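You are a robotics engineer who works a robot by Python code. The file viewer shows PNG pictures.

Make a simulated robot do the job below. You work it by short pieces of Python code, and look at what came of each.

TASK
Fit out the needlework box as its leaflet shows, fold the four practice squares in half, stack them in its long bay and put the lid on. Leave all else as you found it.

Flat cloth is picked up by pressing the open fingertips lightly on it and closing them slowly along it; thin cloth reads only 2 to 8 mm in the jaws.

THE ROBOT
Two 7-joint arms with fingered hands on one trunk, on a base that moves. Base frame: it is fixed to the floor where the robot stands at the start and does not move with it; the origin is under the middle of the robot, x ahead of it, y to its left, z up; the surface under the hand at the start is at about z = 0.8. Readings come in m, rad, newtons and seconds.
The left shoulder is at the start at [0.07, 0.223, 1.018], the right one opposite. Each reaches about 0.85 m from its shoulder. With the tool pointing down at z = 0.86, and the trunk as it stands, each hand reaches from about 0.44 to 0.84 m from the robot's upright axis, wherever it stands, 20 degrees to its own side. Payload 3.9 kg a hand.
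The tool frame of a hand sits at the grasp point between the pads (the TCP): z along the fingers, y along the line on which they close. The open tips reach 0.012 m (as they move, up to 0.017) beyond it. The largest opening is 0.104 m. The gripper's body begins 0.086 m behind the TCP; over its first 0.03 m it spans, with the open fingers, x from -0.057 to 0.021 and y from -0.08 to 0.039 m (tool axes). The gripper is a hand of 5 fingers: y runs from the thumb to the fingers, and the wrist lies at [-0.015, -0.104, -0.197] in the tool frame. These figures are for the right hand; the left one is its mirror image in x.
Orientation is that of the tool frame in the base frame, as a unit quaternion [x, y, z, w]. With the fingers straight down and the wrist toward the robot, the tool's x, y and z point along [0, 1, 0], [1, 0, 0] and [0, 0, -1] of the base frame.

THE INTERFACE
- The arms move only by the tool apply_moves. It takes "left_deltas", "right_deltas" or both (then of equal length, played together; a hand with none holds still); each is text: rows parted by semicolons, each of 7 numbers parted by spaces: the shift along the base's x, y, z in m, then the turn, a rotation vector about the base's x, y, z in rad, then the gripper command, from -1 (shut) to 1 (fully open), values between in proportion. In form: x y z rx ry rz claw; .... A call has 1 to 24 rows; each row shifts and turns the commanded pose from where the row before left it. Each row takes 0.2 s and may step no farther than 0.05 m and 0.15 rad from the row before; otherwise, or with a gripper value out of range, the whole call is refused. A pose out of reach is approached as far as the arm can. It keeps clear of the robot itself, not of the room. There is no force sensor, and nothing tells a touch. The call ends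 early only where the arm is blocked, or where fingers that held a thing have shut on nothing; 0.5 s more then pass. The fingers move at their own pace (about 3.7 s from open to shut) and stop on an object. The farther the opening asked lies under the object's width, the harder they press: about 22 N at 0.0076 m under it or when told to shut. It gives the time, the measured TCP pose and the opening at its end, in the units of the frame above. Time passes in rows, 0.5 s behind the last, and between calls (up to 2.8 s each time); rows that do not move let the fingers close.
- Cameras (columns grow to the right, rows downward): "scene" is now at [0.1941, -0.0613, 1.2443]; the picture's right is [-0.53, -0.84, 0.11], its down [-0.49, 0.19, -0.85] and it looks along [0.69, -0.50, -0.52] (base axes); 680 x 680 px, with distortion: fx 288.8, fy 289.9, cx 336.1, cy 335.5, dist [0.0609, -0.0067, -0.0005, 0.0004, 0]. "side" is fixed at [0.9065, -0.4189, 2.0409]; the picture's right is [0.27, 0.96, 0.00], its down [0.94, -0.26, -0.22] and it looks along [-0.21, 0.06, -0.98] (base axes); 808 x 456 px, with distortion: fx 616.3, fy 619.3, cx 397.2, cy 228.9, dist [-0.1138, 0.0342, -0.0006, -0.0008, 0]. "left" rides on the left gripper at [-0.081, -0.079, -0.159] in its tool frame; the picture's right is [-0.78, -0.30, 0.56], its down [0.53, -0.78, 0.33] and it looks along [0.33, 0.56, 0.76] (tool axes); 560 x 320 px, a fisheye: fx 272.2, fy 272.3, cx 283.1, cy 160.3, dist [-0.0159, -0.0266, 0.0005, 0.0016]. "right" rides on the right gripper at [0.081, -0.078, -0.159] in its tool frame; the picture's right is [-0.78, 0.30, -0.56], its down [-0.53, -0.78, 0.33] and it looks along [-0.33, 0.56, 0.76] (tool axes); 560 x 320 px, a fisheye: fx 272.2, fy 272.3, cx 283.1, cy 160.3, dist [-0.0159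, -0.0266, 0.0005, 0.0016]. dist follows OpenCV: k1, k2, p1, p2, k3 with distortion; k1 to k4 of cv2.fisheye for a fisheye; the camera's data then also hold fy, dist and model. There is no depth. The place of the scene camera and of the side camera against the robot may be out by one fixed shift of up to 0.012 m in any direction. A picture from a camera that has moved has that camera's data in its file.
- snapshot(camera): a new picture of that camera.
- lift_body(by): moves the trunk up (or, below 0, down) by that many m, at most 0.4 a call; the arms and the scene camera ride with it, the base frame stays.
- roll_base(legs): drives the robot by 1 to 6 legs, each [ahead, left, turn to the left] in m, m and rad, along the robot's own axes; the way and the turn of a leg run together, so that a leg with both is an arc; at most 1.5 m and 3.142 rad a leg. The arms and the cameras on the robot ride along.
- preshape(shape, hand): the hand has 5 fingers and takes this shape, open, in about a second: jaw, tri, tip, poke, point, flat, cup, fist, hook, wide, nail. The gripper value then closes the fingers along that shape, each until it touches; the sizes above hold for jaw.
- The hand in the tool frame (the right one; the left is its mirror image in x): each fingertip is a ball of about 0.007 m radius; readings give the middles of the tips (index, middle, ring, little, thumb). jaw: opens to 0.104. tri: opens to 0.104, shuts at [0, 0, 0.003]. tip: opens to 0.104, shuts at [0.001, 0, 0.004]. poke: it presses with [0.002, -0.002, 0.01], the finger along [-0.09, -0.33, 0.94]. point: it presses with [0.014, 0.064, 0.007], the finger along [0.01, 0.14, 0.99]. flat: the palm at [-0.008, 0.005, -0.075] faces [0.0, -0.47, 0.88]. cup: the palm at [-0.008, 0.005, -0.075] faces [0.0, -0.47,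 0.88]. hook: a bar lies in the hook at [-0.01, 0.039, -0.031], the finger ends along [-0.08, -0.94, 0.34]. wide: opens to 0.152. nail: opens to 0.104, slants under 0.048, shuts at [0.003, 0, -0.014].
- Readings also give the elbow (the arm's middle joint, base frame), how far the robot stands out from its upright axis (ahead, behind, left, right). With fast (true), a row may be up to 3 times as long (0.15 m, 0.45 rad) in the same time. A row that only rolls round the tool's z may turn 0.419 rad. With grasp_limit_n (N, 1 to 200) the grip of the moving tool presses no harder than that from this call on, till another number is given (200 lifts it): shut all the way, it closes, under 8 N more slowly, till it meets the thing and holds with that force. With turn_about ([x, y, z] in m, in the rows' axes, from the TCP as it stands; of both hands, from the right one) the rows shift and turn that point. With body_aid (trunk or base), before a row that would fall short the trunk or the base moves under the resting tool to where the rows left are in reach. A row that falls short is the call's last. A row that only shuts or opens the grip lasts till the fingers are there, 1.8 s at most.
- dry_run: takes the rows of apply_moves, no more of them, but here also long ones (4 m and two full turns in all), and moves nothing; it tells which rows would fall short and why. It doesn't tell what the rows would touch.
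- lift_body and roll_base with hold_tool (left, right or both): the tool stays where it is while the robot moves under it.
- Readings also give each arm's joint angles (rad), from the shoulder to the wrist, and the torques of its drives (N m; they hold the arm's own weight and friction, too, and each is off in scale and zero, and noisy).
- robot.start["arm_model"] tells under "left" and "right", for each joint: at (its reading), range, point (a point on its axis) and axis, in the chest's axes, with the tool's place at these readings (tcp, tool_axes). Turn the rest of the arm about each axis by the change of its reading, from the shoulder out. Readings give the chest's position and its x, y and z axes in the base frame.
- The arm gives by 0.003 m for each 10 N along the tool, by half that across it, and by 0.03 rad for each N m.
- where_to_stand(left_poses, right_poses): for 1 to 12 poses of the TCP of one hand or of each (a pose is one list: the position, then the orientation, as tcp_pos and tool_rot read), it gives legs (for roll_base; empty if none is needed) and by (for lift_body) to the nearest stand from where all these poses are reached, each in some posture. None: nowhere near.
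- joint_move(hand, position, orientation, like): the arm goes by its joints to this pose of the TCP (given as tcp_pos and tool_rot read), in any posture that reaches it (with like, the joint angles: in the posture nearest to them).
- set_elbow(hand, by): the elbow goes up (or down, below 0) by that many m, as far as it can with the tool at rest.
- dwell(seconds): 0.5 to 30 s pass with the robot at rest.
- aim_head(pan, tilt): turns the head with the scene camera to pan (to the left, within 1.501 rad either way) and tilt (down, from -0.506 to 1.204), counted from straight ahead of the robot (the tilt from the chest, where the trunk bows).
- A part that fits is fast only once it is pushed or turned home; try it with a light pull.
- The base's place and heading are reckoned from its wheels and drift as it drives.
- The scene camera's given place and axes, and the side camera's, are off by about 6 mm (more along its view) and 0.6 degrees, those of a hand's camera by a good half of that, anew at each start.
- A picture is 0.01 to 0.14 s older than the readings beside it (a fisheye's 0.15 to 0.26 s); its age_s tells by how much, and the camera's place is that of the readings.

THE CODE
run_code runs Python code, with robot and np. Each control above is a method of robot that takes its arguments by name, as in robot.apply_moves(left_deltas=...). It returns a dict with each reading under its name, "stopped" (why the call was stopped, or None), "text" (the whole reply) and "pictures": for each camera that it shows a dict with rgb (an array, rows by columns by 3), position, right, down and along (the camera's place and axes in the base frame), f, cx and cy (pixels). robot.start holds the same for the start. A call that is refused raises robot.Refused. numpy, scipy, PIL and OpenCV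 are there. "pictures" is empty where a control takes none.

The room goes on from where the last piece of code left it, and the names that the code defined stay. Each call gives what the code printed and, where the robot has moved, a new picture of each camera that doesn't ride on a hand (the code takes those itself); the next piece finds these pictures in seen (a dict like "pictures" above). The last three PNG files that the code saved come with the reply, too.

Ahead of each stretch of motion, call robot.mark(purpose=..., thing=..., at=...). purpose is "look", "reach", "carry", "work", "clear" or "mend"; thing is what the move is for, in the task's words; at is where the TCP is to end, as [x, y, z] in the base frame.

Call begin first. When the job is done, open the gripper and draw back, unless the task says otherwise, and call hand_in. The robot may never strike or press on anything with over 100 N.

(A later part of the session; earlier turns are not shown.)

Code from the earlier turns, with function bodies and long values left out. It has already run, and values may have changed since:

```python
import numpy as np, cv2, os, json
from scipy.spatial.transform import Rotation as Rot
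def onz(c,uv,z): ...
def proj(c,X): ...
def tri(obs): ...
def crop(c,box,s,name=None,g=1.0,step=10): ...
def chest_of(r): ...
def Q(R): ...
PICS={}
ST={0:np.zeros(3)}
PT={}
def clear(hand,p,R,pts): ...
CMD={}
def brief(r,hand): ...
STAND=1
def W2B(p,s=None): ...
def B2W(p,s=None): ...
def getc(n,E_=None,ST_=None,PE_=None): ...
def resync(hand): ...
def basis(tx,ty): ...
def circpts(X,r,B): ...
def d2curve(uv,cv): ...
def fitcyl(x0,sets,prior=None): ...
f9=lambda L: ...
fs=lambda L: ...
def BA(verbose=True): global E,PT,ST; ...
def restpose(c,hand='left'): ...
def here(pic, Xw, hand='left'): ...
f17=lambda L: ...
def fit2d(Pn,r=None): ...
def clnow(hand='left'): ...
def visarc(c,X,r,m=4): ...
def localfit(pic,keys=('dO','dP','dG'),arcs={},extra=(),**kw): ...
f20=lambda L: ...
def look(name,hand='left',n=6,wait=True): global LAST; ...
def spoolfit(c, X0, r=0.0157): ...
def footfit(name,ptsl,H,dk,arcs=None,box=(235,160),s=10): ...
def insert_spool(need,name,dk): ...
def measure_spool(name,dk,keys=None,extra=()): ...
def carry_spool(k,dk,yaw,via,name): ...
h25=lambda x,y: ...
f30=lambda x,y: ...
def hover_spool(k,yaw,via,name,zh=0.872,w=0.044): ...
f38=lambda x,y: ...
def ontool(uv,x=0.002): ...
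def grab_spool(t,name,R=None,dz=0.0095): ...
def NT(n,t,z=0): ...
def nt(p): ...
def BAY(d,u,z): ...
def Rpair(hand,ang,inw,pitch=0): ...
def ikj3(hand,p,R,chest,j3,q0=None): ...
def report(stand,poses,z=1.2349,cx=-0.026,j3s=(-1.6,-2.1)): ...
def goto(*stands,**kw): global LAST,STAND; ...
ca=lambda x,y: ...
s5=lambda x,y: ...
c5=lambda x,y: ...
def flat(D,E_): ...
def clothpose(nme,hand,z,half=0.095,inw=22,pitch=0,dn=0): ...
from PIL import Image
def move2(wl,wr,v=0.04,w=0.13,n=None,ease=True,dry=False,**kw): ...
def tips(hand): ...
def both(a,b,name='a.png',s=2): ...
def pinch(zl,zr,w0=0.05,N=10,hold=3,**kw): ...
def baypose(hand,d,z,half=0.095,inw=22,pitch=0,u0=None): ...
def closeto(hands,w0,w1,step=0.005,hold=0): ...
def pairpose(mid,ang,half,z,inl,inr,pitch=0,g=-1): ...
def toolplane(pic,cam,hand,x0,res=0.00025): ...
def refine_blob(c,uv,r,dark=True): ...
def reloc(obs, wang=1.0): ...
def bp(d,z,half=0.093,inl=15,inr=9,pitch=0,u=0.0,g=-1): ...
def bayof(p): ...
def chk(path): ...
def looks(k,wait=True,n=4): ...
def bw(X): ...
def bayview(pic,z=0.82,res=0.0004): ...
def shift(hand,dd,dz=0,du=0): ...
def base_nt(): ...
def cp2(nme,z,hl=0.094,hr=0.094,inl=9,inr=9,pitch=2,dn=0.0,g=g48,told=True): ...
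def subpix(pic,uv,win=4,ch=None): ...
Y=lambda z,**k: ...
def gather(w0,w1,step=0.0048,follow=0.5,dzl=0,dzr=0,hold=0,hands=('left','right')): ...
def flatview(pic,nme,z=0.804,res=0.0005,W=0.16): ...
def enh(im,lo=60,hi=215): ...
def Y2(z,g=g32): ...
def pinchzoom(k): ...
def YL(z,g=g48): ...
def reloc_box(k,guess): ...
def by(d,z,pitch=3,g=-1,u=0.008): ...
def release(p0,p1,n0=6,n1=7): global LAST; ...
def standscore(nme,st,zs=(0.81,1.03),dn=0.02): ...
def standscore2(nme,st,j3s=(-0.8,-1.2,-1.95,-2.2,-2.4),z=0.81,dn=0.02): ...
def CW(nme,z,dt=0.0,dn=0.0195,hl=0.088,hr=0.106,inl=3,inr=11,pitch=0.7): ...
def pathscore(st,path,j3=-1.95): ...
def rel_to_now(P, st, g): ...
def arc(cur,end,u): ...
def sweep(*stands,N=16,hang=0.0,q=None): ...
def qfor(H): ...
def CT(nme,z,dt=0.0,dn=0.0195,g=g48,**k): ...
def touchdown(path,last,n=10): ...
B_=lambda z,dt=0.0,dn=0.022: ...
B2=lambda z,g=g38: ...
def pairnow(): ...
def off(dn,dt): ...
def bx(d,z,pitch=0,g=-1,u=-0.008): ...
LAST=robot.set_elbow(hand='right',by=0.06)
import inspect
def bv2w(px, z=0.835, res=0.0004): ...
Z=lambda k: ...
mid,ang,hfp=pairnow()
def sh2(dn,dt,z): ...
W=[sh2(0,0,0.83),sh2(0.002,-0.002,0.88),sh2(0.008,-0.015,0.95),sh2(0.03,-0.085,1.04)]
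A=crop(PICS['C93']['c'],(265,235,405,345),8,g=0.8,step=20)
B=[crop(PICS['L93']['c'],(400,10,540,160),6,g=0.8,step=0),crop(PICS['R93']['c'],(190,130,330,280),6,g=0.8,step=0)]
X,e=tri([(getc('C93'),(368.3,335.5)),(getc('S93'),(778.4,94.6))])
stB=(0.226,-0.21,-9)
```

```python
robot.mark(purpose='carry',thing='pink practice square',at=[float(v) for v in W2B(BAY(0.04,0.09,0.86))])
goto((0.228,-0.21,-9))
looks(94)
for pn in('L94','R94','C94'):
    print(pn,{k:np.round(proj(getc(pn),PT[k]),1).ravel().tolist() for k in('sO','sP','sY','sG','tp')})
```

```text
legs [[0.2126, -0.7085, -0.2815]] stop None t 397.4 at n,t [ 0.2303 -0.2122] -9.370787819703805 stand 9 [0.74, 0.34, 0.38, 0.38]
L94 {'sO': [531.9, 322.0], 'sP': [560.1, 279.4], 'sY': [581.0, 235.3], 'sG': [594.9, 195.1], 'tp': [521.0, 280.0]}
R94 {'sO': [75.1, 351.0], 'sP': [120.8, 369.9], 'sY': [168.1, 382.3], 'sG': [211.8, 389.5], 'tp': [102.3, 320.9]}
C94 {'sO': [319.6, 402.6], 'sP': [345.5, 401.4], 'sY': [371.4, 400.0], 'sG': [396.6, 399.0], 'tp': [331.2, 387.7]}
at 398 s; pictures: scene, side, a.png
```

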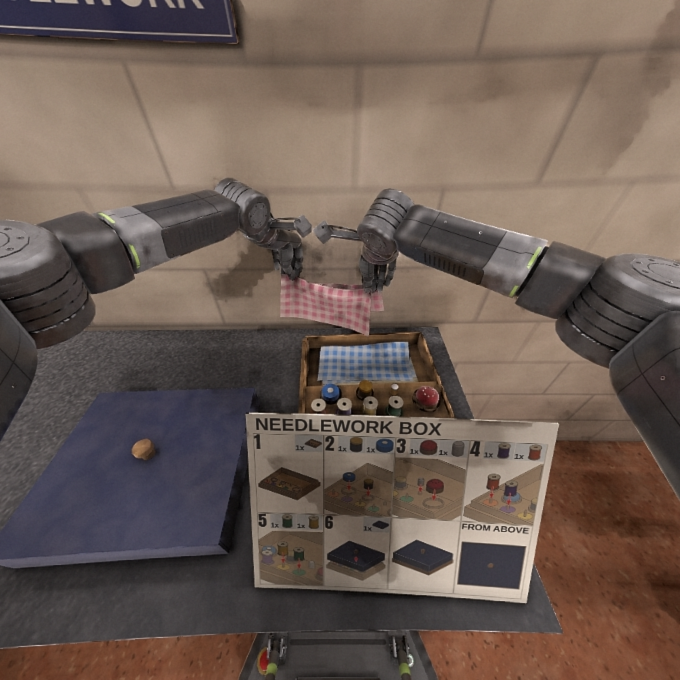

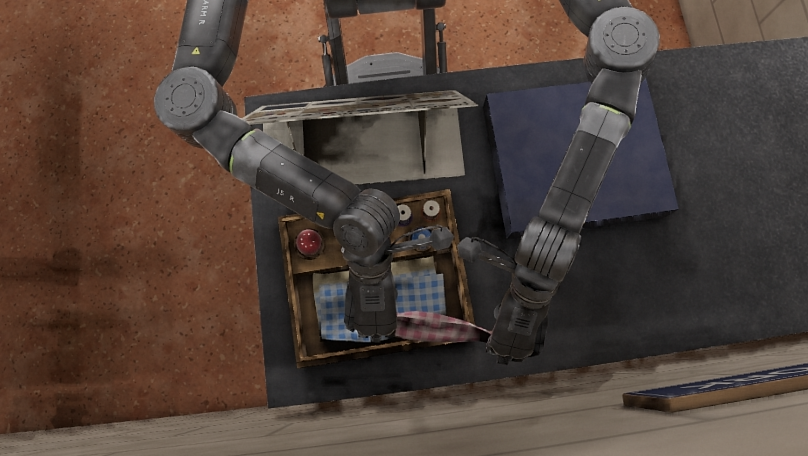

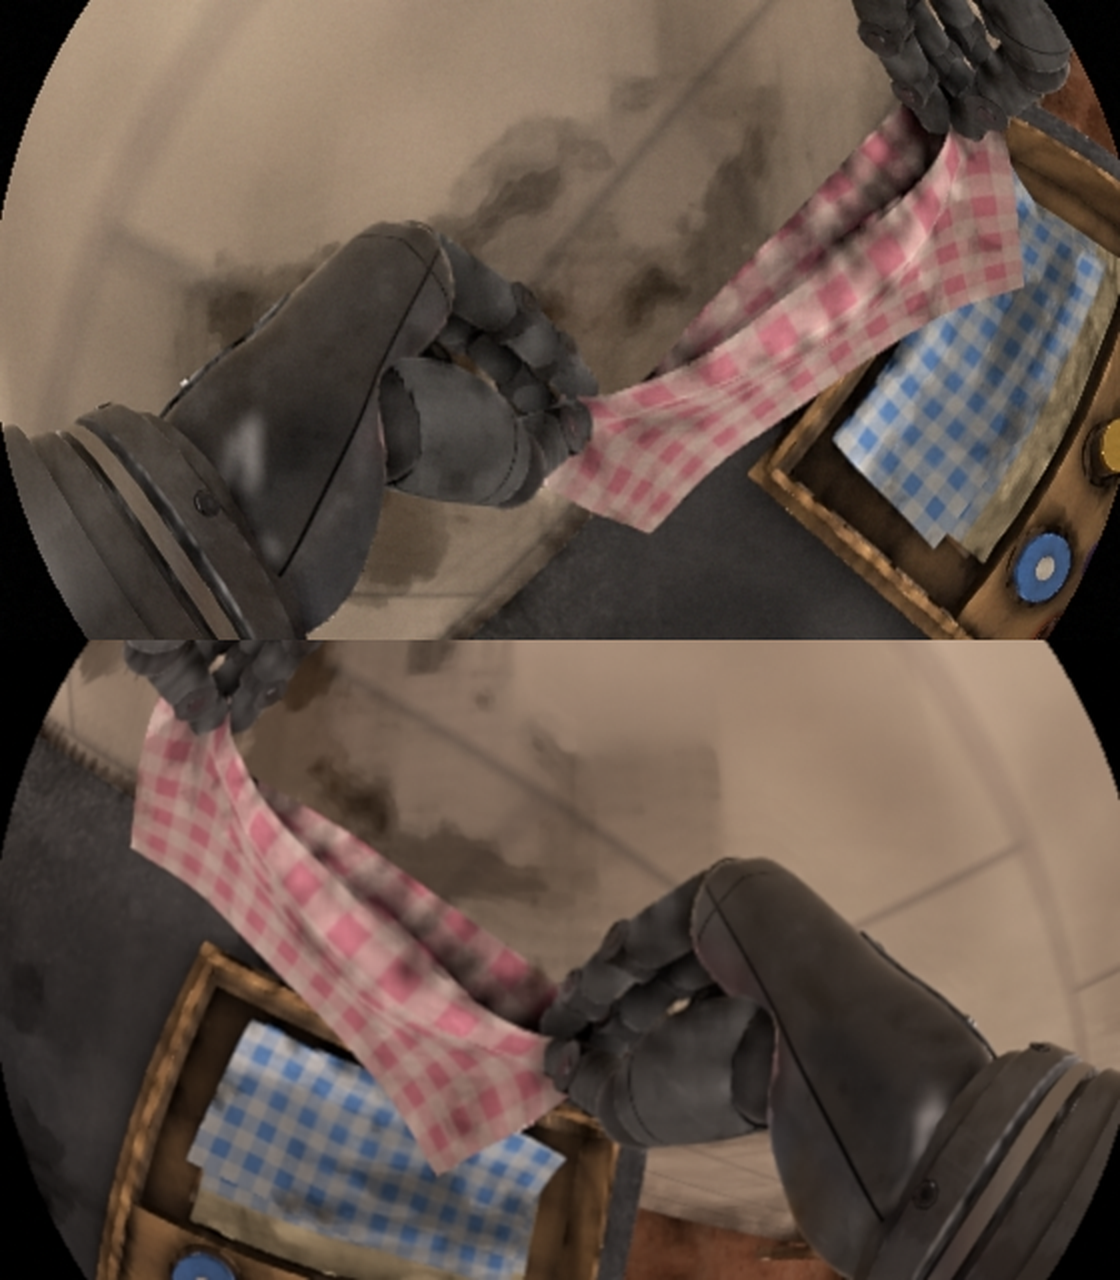

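```python
reloc_box(94,{'L94':{'tp':(522,284)},'C94':{'sO':(318,404),'sP':(344,403),'sY':(370,402),'sG':(395,401)}})
print(base_nt()); clnow('left'); clnow('right')
for pn in('L94','R94'):
    print(pn,{k:np.round(proj(getc(pn),PT[k]),1).ravel().tolist() for k in('bFL','bFR')},PT['bFL'])
hp=hfp+0.0025
def bk(d,z,pitch=0.7,g=-1,u=-0.006,half=None): return bp(d,z,half=half or hp,inl=4,inr=10,pitch=pitch,u=u,g=g)
chk([bk(0.1,1.03),bk(0.2,0.97),bk(0.04,0.86,3),bk(0.005,0.96)])
ch=chest_of(LAST)
for j3 in(-1.5,-1.7,-1.9,-2.0):
    out=[]
    for P in [bk(0.1,1.03),bk(0.2,0.97),bk(0.04,0.86,3),bk(0.005,0.96),bk(0.12,0.87,5)]:
        row=[]
        for i,hand in enumerate(('left','right')):
            q,e,pts=ikj3(hand,P[i][0],P[i][1],ch,j3,np.array(LAST[hand+'_joint angles'])); row.append(round(min(clear(hand,B2W(P[i][0]),P[i][1],[B2W(x) for x in pts]).values()),3))
        out.append(row)
    print(j3,np.array(out).tolist())
```

```text
stand 9 corr [ 0.0037 -0.0046  0.0025] -> [ 0.0068 -0.0045  0.0349] res [-0.4  0.2  0.3  0.2  0.2 -0.   0.2  0.   0.  -0.1]
[ 0.2352 -0.2162 -9.228 ]
   clear {'up': 0.182, 'fore': 0.19, 'hand': 0.278, 'cam': 0.271}
   clear {'up': 0.093, 'fore': 0.108, 'hand': 0.225, 'cam': 0.254}
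L94 {'bFL': [381.5, 234.8], 'bFR': [493.9, 52.6]} [ 0.8779 -0.2637  0.8591]
R94 {'bFL': [102.5, 156.7], 'bFR': [307.4, 244.6]} [ 0.8779 -0.2637  0.8591]
left ['e0.000 c0.162', 'e0.000 c0.089', 'e0.000 c0.031', 'e0.000 c0.083'] [ 1.54  0.33 -1.76  1.69  0.84 -1.29  1.52]
right ['e0.000 c0.121', 'e0.000 c0.067', 'e0.000 c0.012', 'e0.000 c0.066'] [ 1.33  0.87 -1.48  1.83  0.89 -1.05  0.89]
-1.5 [[0.139, 0.123], [0.075, 0.068], [0.017, 0.013], [0.062, 0.067], [0.045, 0.031]]
-1.7 [[0.157, 0.144], [0.086, 0.083], [0.028, 0.024], [0.079, 0.078], [0.057, 0.047]]
-1.9 [[0.173, 0.163], [0.095, 0.098], [0.039, 0.036], [0.087, 0.089], [0.068, 0.063]]
-2.0 [[0.179, 0.171], [0.099, 0.105], [0.044, 0.042], [0.087, 0.094], [0.073, 0.07]]
at 398 s; pictures: none, as the robot has not moved
```

```python
LAST=robot.set_elbow(hand='right',by=0.07); brief(LAST,'right')
P=bk(0.11,1.015)
move2([P[0]],[P[1]],n=9)
looks(95); clnow('left'); clnow('right')
Image.fromarray(crop(PICS['C95']['c'],(290,245,450,385),7,g=0.8,step=20)).save('b.png')
```

```text
right t399.1 stop None tcp [ 0.7991 -0.435   1.0405] err mm [-0.2  0.8  0.3] rot err deg [-0.02 -0.16  0.  ] open 0.002 elb [0.448, -0.595, 1.287] q [ 1.77  0.29 -1.9   1.24  1.21 -1.06  1.2 ]
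left t402.0 stop None tcp [ 0.7945 -0.3474  1.0151] err mm [-0.7 -0.7  0.1] rot err deg [-0.06 -0.02 -0.04] open 0.0028 elb [0.564, -0.042, 1.279] q [ 1.74  0.19 -1.92  1.25  1.18 -1.02  1.24]
right t402.0 stop None tcp [ 0.7668 -0.5372  1.0145] err mm [-0.7 -0.6 -0.5] rot err deg [-0.13 -0.04 -0.24] open 0.002 elb [0.3911, -0.685, 1.268] q [ 1.72  0.62 -1.89  1.37  1.31 -0.82  0.7 ]
   clear {'up': 0.18, 'fore': 0.158, 'hand': 0.194, 'cam': 0.215}
   clear {'up': 0.164, 'fore': 0.145, 'hand': 0.206, 'cam': 0.21}
at 403 s; pictures: scene, side, a.png, b.png
```

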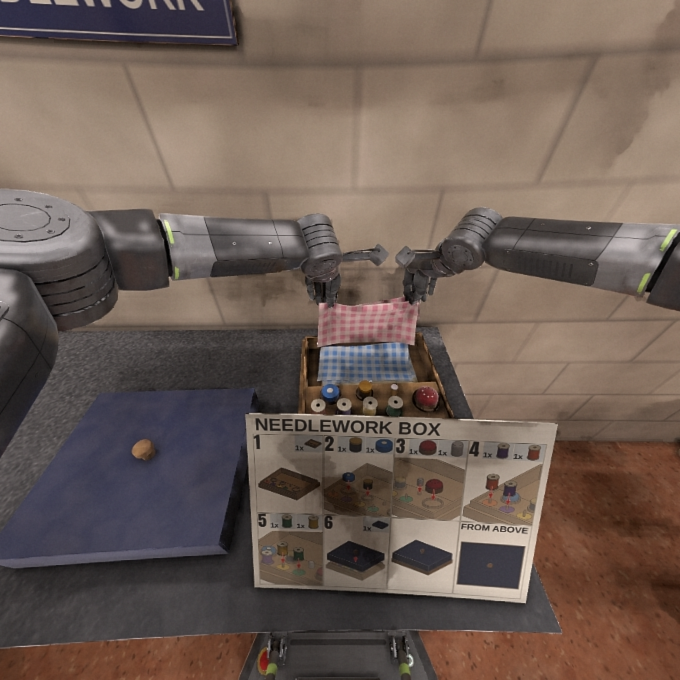

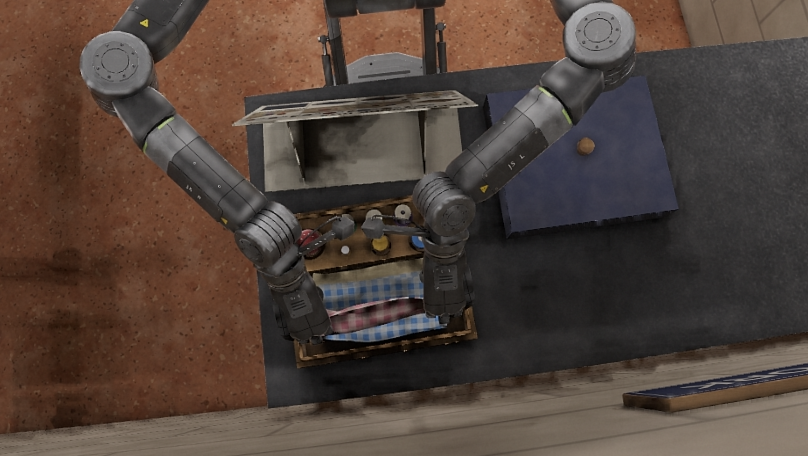

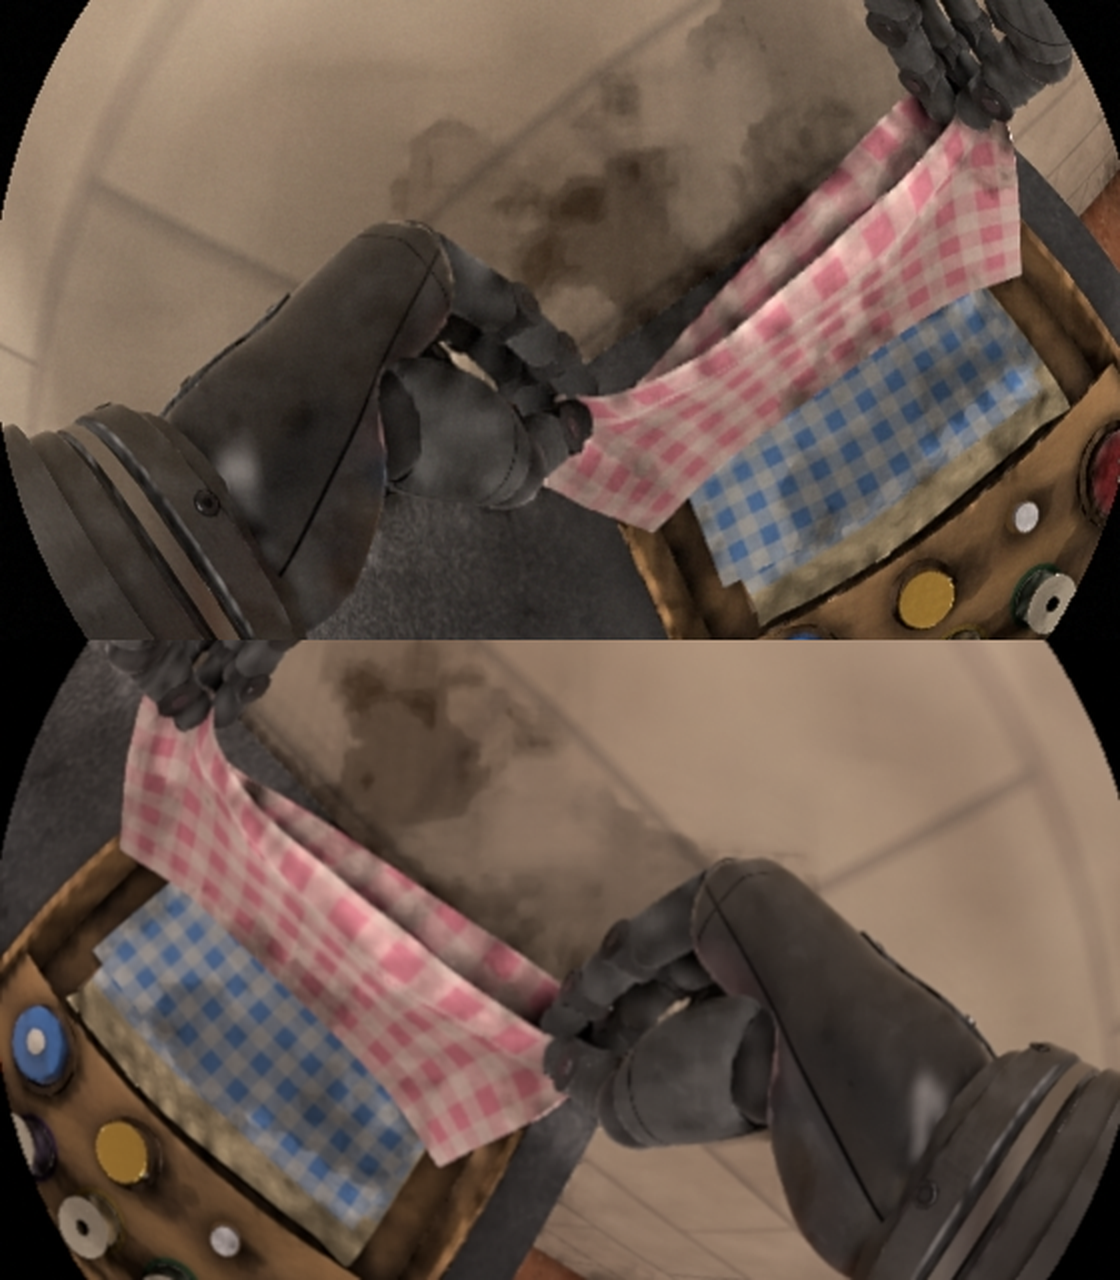

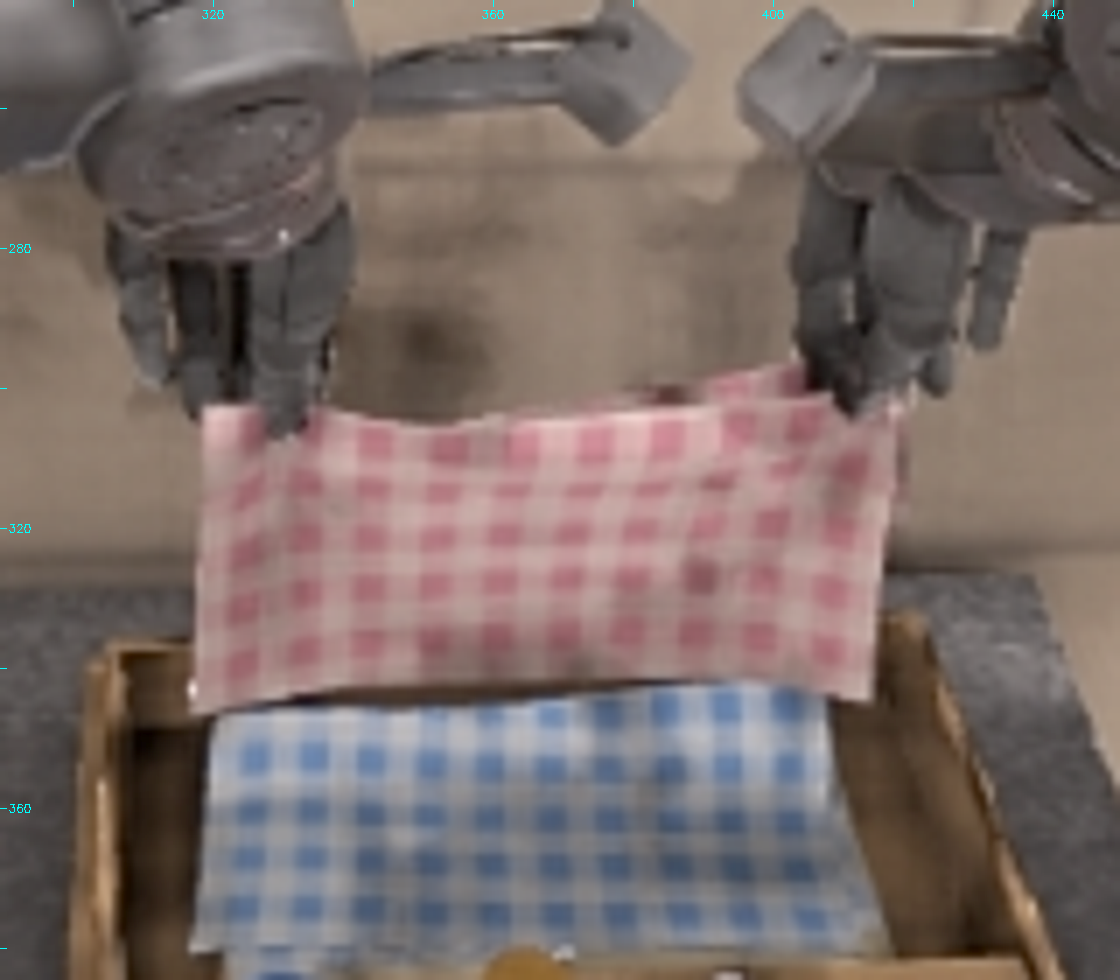

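```python
def multi(cam,n=8):
    ims=[robot.snapshot(camera=cam)['pictures'][cam] for _ in range(n)]; c=dict(ims[0]); c['rgb']=np.mean([i['rgb'] for i in ims],0).astype(np.uint8); return c
cl_=multi('left'); cr_=multi('right'); cs_=multi('side'); cc_=multi('scene')
Image.fromarray(crop(cl_,(360,0,540,150),7,g=0.7,step=10)).save('a.png')
Image.fromarray(crop(cr_,(190,130,370,260),7,g=0.6,step=10)).save('b.png')
Image.fromarray(np.hstack([crop(cs_,(270,285,370,365),8,g=0.6,step=10),crop(cc_,(385,270,445,350),8,g=0.7,step=10)])).save('c.png')
```

```text
at 403 s; pictures: a.png, b.png, c.png
```

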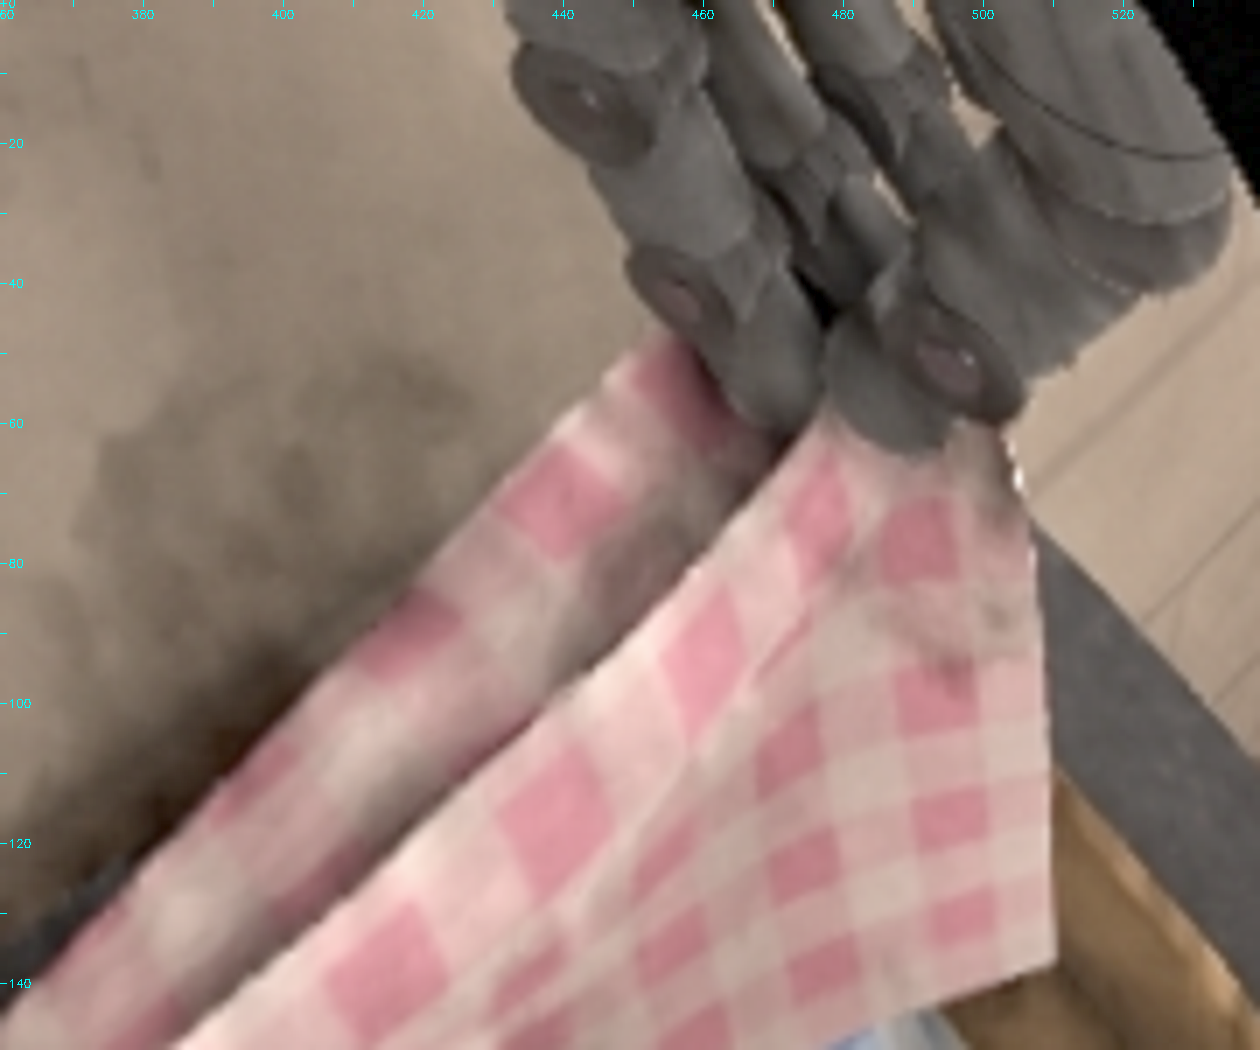

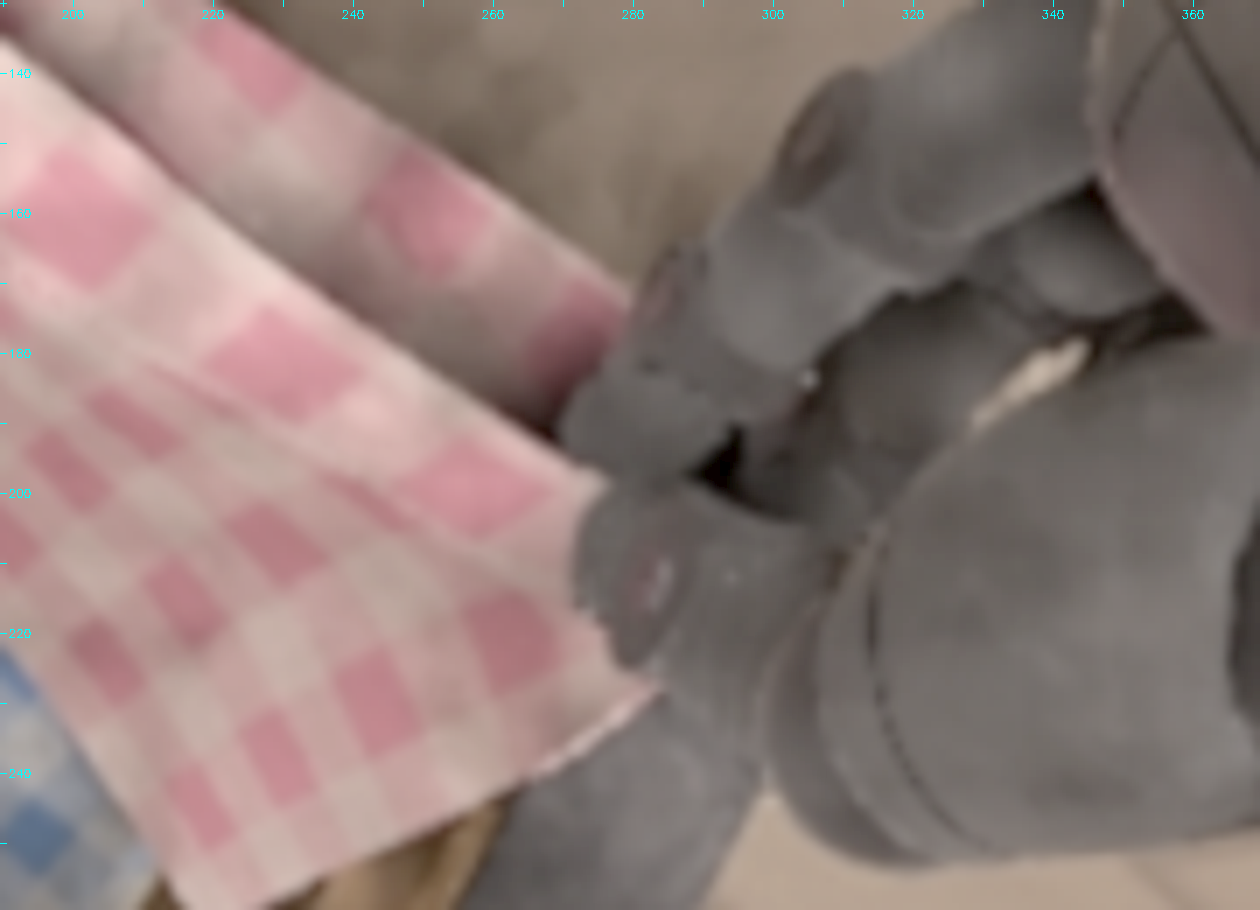

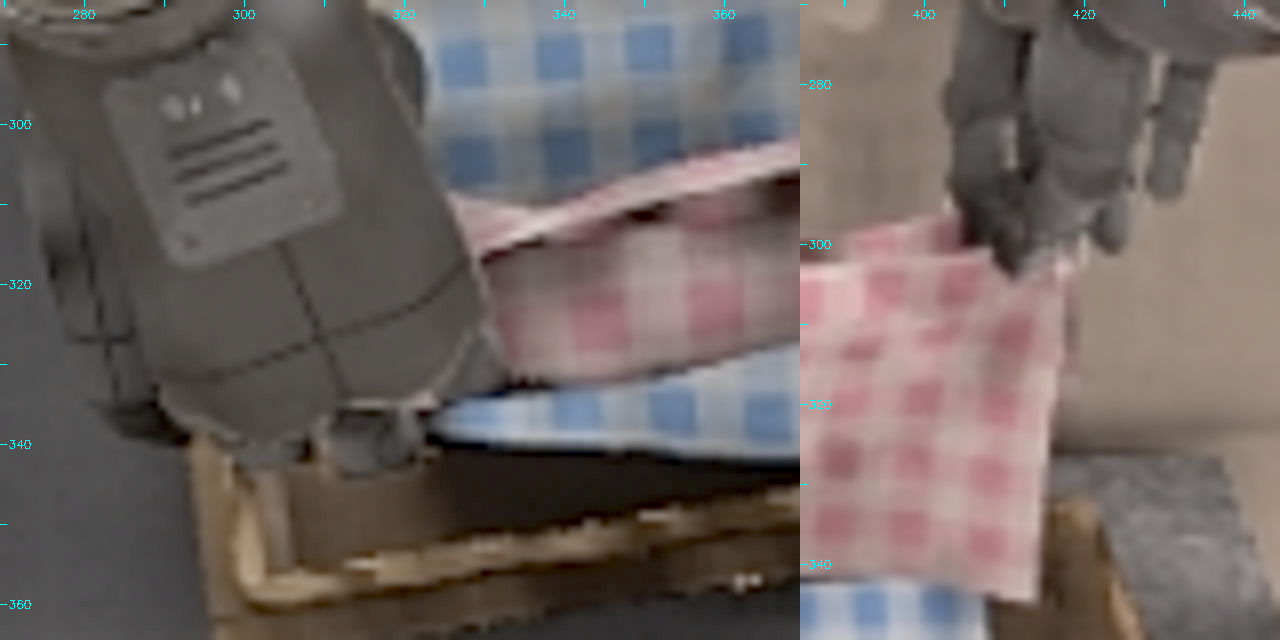

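```python
Lc=getc('L95'); Rc=getc('R95')
pr=np.array(LAST['right_tcp_pos']); Rr=Rot.from_quat(LAST['right_tool_rot']).as_matrix()
def tool(X): return np.round(Rr.T@(W2B(X)-pr),4)
for nm,ul,ur in [('sh1',(456,56),(273,177)),('sh2',(439.5,71),(251,159.5)),('sh3',(418,91),(226,139)),('cr1',(476.5,72),(258,199)),('cr2',(460,94),(230,181.5)),('cr3',(439,116),(201,161)),('n1',(491,76.5),(263,220.5)),('corner',(510.5,137),(220,263))]:
    X,e=tri([(Lc,ul),(Rc,ur)]); print(nm,tool(X),e)
print(tips('right'))
```

```text
sh1 [0.0081 0.0297 0.019 ] [0.0014, 0.0014]
sh2 [0.0316 0.0308 0.0167] [0.0012, 0.0012]
sh3 [0.0563 0.0352 0.0195] [0.0014, 0.0014]
cr1 [0.0145 0.0041 0.0141] [0.0007, 0.0007]
cr2 [0.0393 0.0046 0.0154] [0.001, 0.001]
cr3 [0.0648 0.0057 0.0145] [0.0009, 0.0009]
n1 [-0.0051 -0.0003  0.0359] [0.001, 0.001]
corner [-0.017  -0.0334  0.1302] [0.0014, 0.0014]
[[ 0.0057  0.0121  0.0046]
 [-0.0106  0.0048  0.0015]
 [-0.0264  0.003   0.0011]
 [-0.0438  0.0052 -0.0121]
 [ 0.0023  0.     -0.0002]]
at 403 s; pictures: none, as the robot has not moved
```

```python
pathP=[bk(0.165,1.008,5),bk(0.207,0.988,8),bk(0.207,0.958,8),bk(0.168,0.942,7),bk(0.128,0.92,6),bk(0.095,0.898,5),bk(0.068,0.879,4),bk(0.046,0.862,3)]
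chk(pathP)
for i in(0,1):
    p,R,g=pathP[2][i]; sx=-1 if i==0 else 1
    print([np.round(nt(B2W(p+R@np.array([x*sx,y,z])))[0],4) for x,y,z in[(0,0,0),(-0.05,0.042,-0.05),(0.01,0.045,-0.06),(-0.03,0.036,0.0)]])
print(np.round(nt(onz(getc('S95'),(400,391.5),0.80)),3),np.round(nt(onz(getc('S95'),(300,403),0.80)),3))
move2([P[0] for P in pathP],[P[1] for P in pathP],dry=True,n=22)
```

```text
left ['e0.000 c0.155', 'e0.000 c0.118', 'e0.000 c0.099', 'e0.000 c0.111', 'e0.000 c0.097', 'e0.000 c0.078', 'e0.000 c0.060', 'e0.000 c0.044'] [ 1.42  0.23 -1.92  1.42  0.69 -1.05  1.58]
right ['e0.000 c0.132', 'e0.000 c0.106', 'e0.000 c0.090', 'e0.000 c0.098', 'e0.000 c0.090', 'e0.000 c0.072', 'e0.000 c0.055', 'e0.000 c0.039'] [ 1.4   0.71 -1.89  1.55  0.74 -0.69  1.11]
[np.float64(0.9501), np.float64(0.9864), np.float64(0.986), np.float64(0.9867)]
[np.float64(0.9572), np.float64(1.0013), np.float64(0.9903), np.float64(0.9983)]
[ 1.002 -0.28   0.8  ] [ 1.001 -0.477  0.8  ]
22 every row is in reach
left fingertips at the last pose, as now bent (base frame): [[0.74, -0.345, 0.859], [0.742, -0.328, 0.86], [0.742, -0.312, 0.863], [0.746, -0.297, 0.875], [0.731, -0.337, 0.862]]
right fingertips at the last pose, as now bent (base frame): [[0.716, -0.522, 0.858], [0.709, -0.539, 0.86], [0.708, -0.555, 0.862], [0.709, -0.571, 0.875], [0.704, -0.526, 0.862]]
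at 403 s; pictures: scene, side
```

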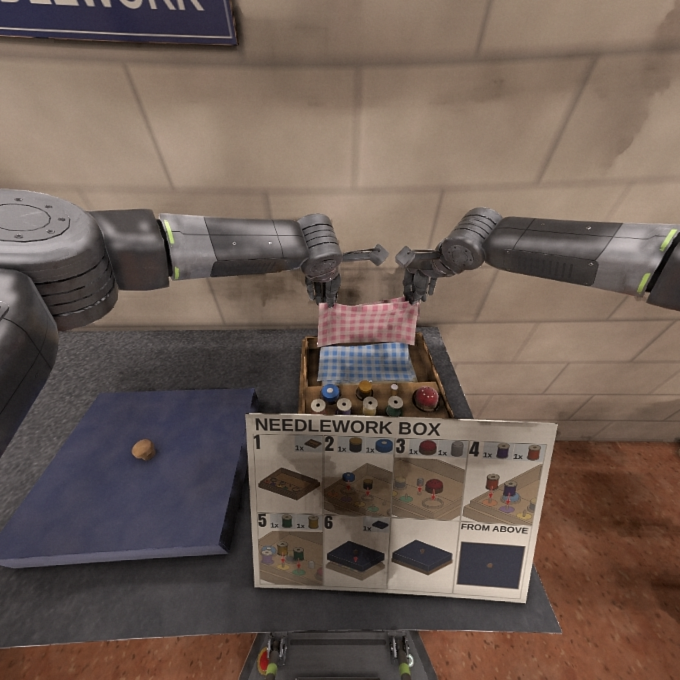

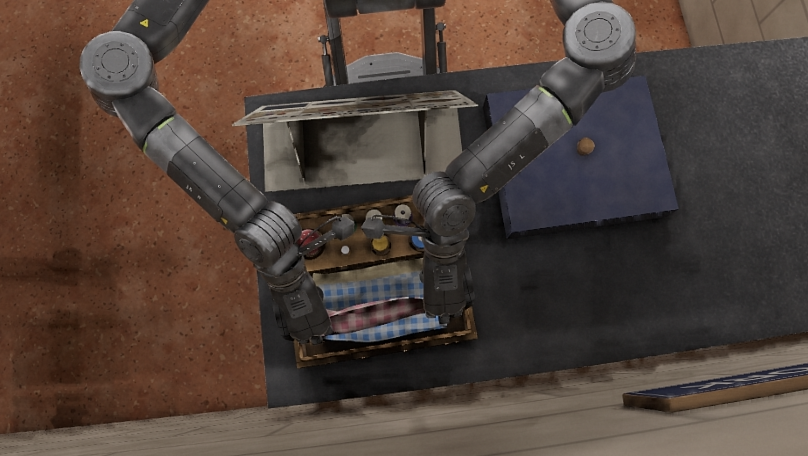

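```python
pathP=[bk(0.165,1.008,5),bk(0.205,0.988,8),bk(0.205,0.958,8),bk(0.168,0.942,7),bk(0.128,0.92,6),bk(0.095,0.898,5)]
move2([P[0] for P in pathP],[P[1] for P in pathP],n=21)
looks(96); clnow('left'); clnow('right')
```

```text
left t407.4 stop None tcp [ 0.78   -0.3436  0.8981] err mm [-0.3  1.   0.1] rot err deg [ 0.11  0.04 -0.05] open 0.0028 elb [0.567, -0.05, 1.219] q [ 1.56  0.17 -2.05  1.28  0.85 -0.9   1.54]
right t407.4 stop None tcp [ 0.7525 -0.5353  0.898 ] err mm [-0.1 -0.9  0. ] rot err deg [ 0.24 -0.17 -0.23] open 0.002 elb [0.39, -0.687, 1.209] q [ 1.52  0.63 -1.96  1.41  0.89 -0.61  1.03]
   clear {'up': 0.132, 'fore': 0.076, 'hand': 0.117, 'cam': 0.157}
   clear {'up': 0.121, 'fore': 0.061, 'hand': 0.131, 'cam': 0.152}
at 408 s; pictures: scene, side, a.png
```

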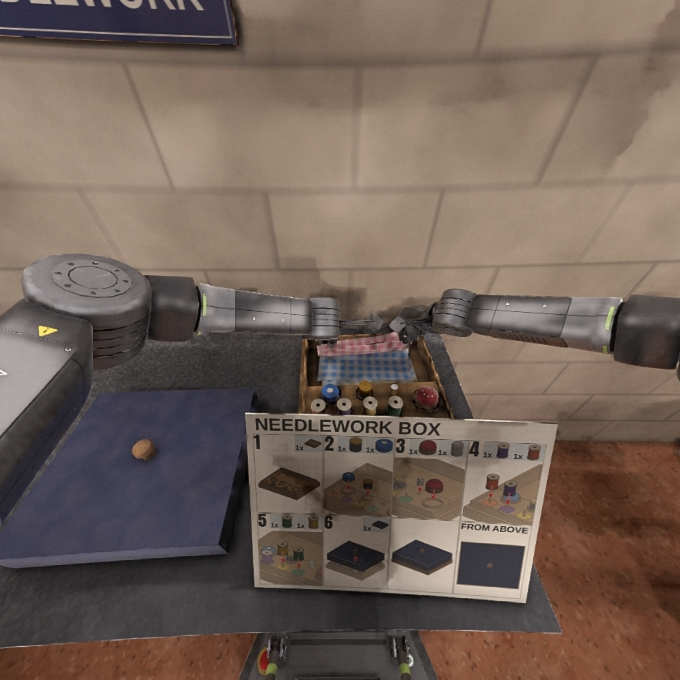

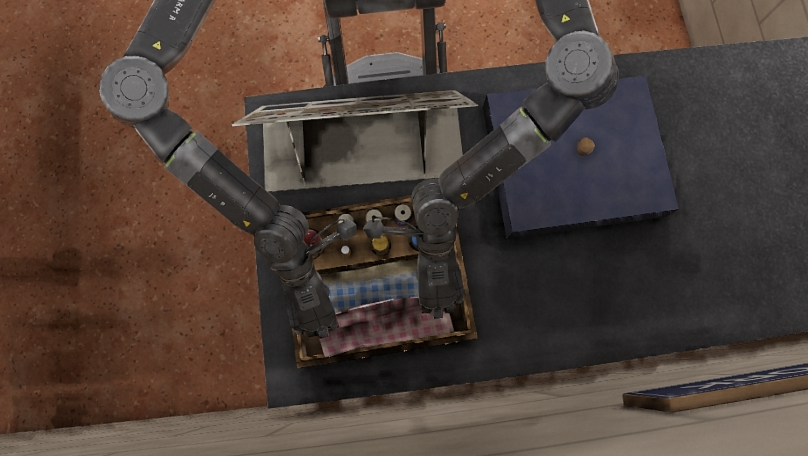

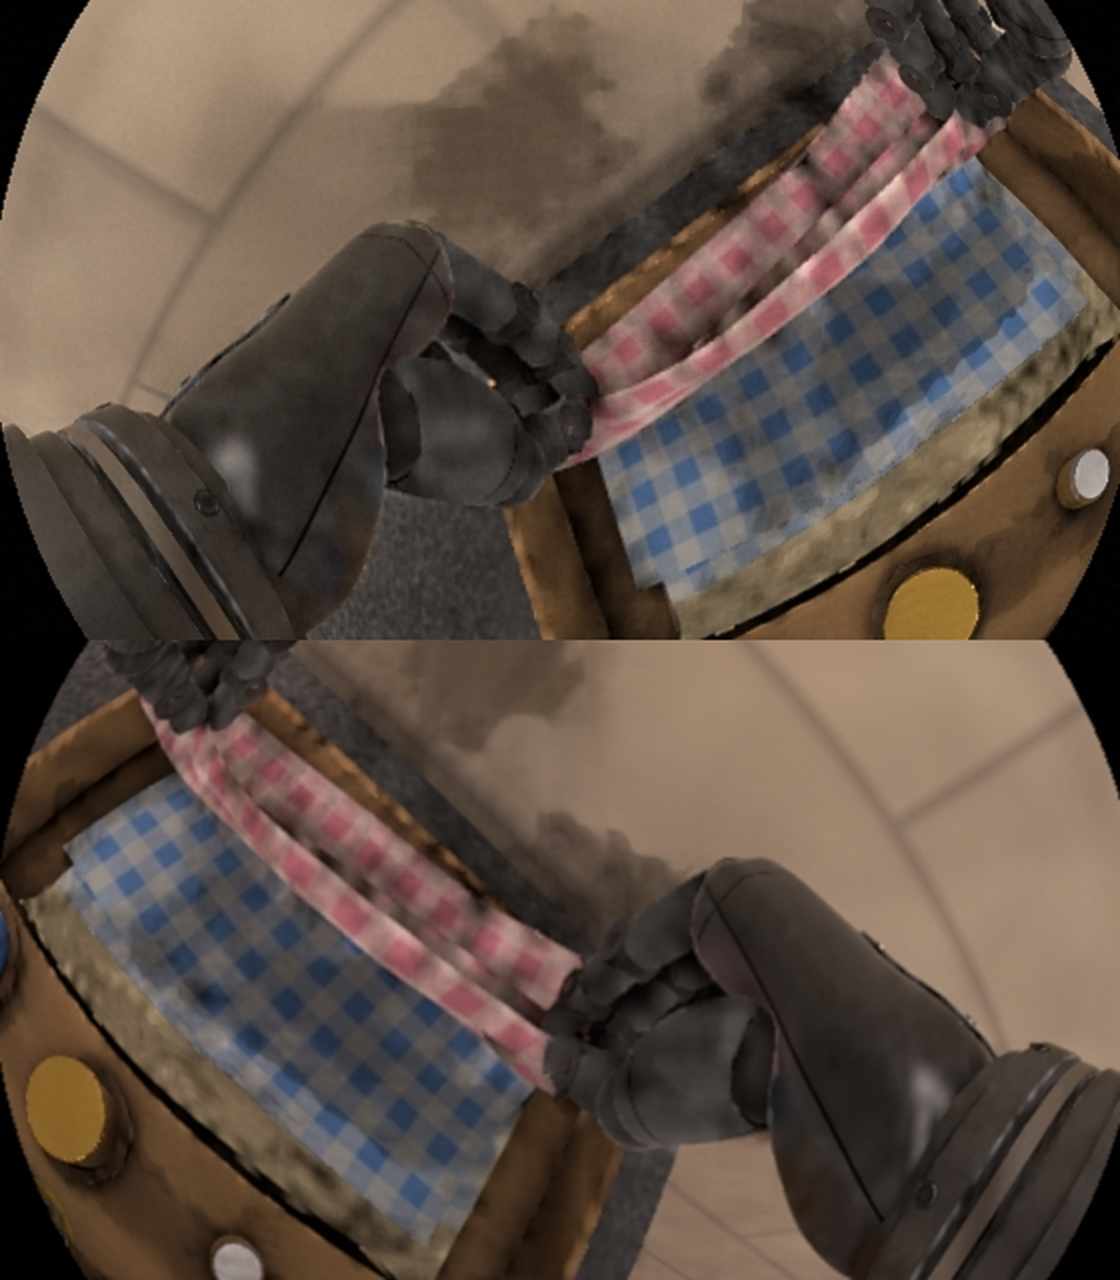

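```python
Image.fromarray(crop(PICS['S96']['c'],(285,255,485,375),6,g=0.6,step=0)).save('c.png')
pathP=[bk(0.068,0.879,4),bk(0.046,0.862,3)]
move2([P[0] for P in pathP],[P[1] for P in pathP],n=7)
looks(97); clnow('left'); clnow('right')
Image.fromarray(np.vstack([bayview('L97',0.84),bayview('R97',0.84),bayview('S97',0.84)])).save('b.png')
```

```text
left t410.2 stop None tcp [ 0.731  -0.3374  0.8622] err mm [-0.8  0.1  0.2] rot err deg [ 0.03 -0.01 -0.13] open 0.0028 elb [0.565, -0.034, 1.19] q [ 1.48  0.21 -2.01  1.43  0.72 -1.    1.64]
right t410.2 stop None tcp [ 0.7034 -0.5276  0.8614] err mm [-0.7 -0.3 -0.6] rot err deg [ 0.07 -0.03  0.09] open 0.002 elb [0.369, -0.704, 1.189] q [ 1.44  0.7  -1.94  1.56  0.73 -0.66  1.15]
   clear {'up': 0.122, 'fore': 0.038, 'hand': 0.074, 'cam': 0.119}
   clear {'up': 0.124, 'fore': 0.024, 'hand': 0.087, 'cam': 0.114}
at 411 s; pictures: scene, side, c.png, a.png, b.png
```

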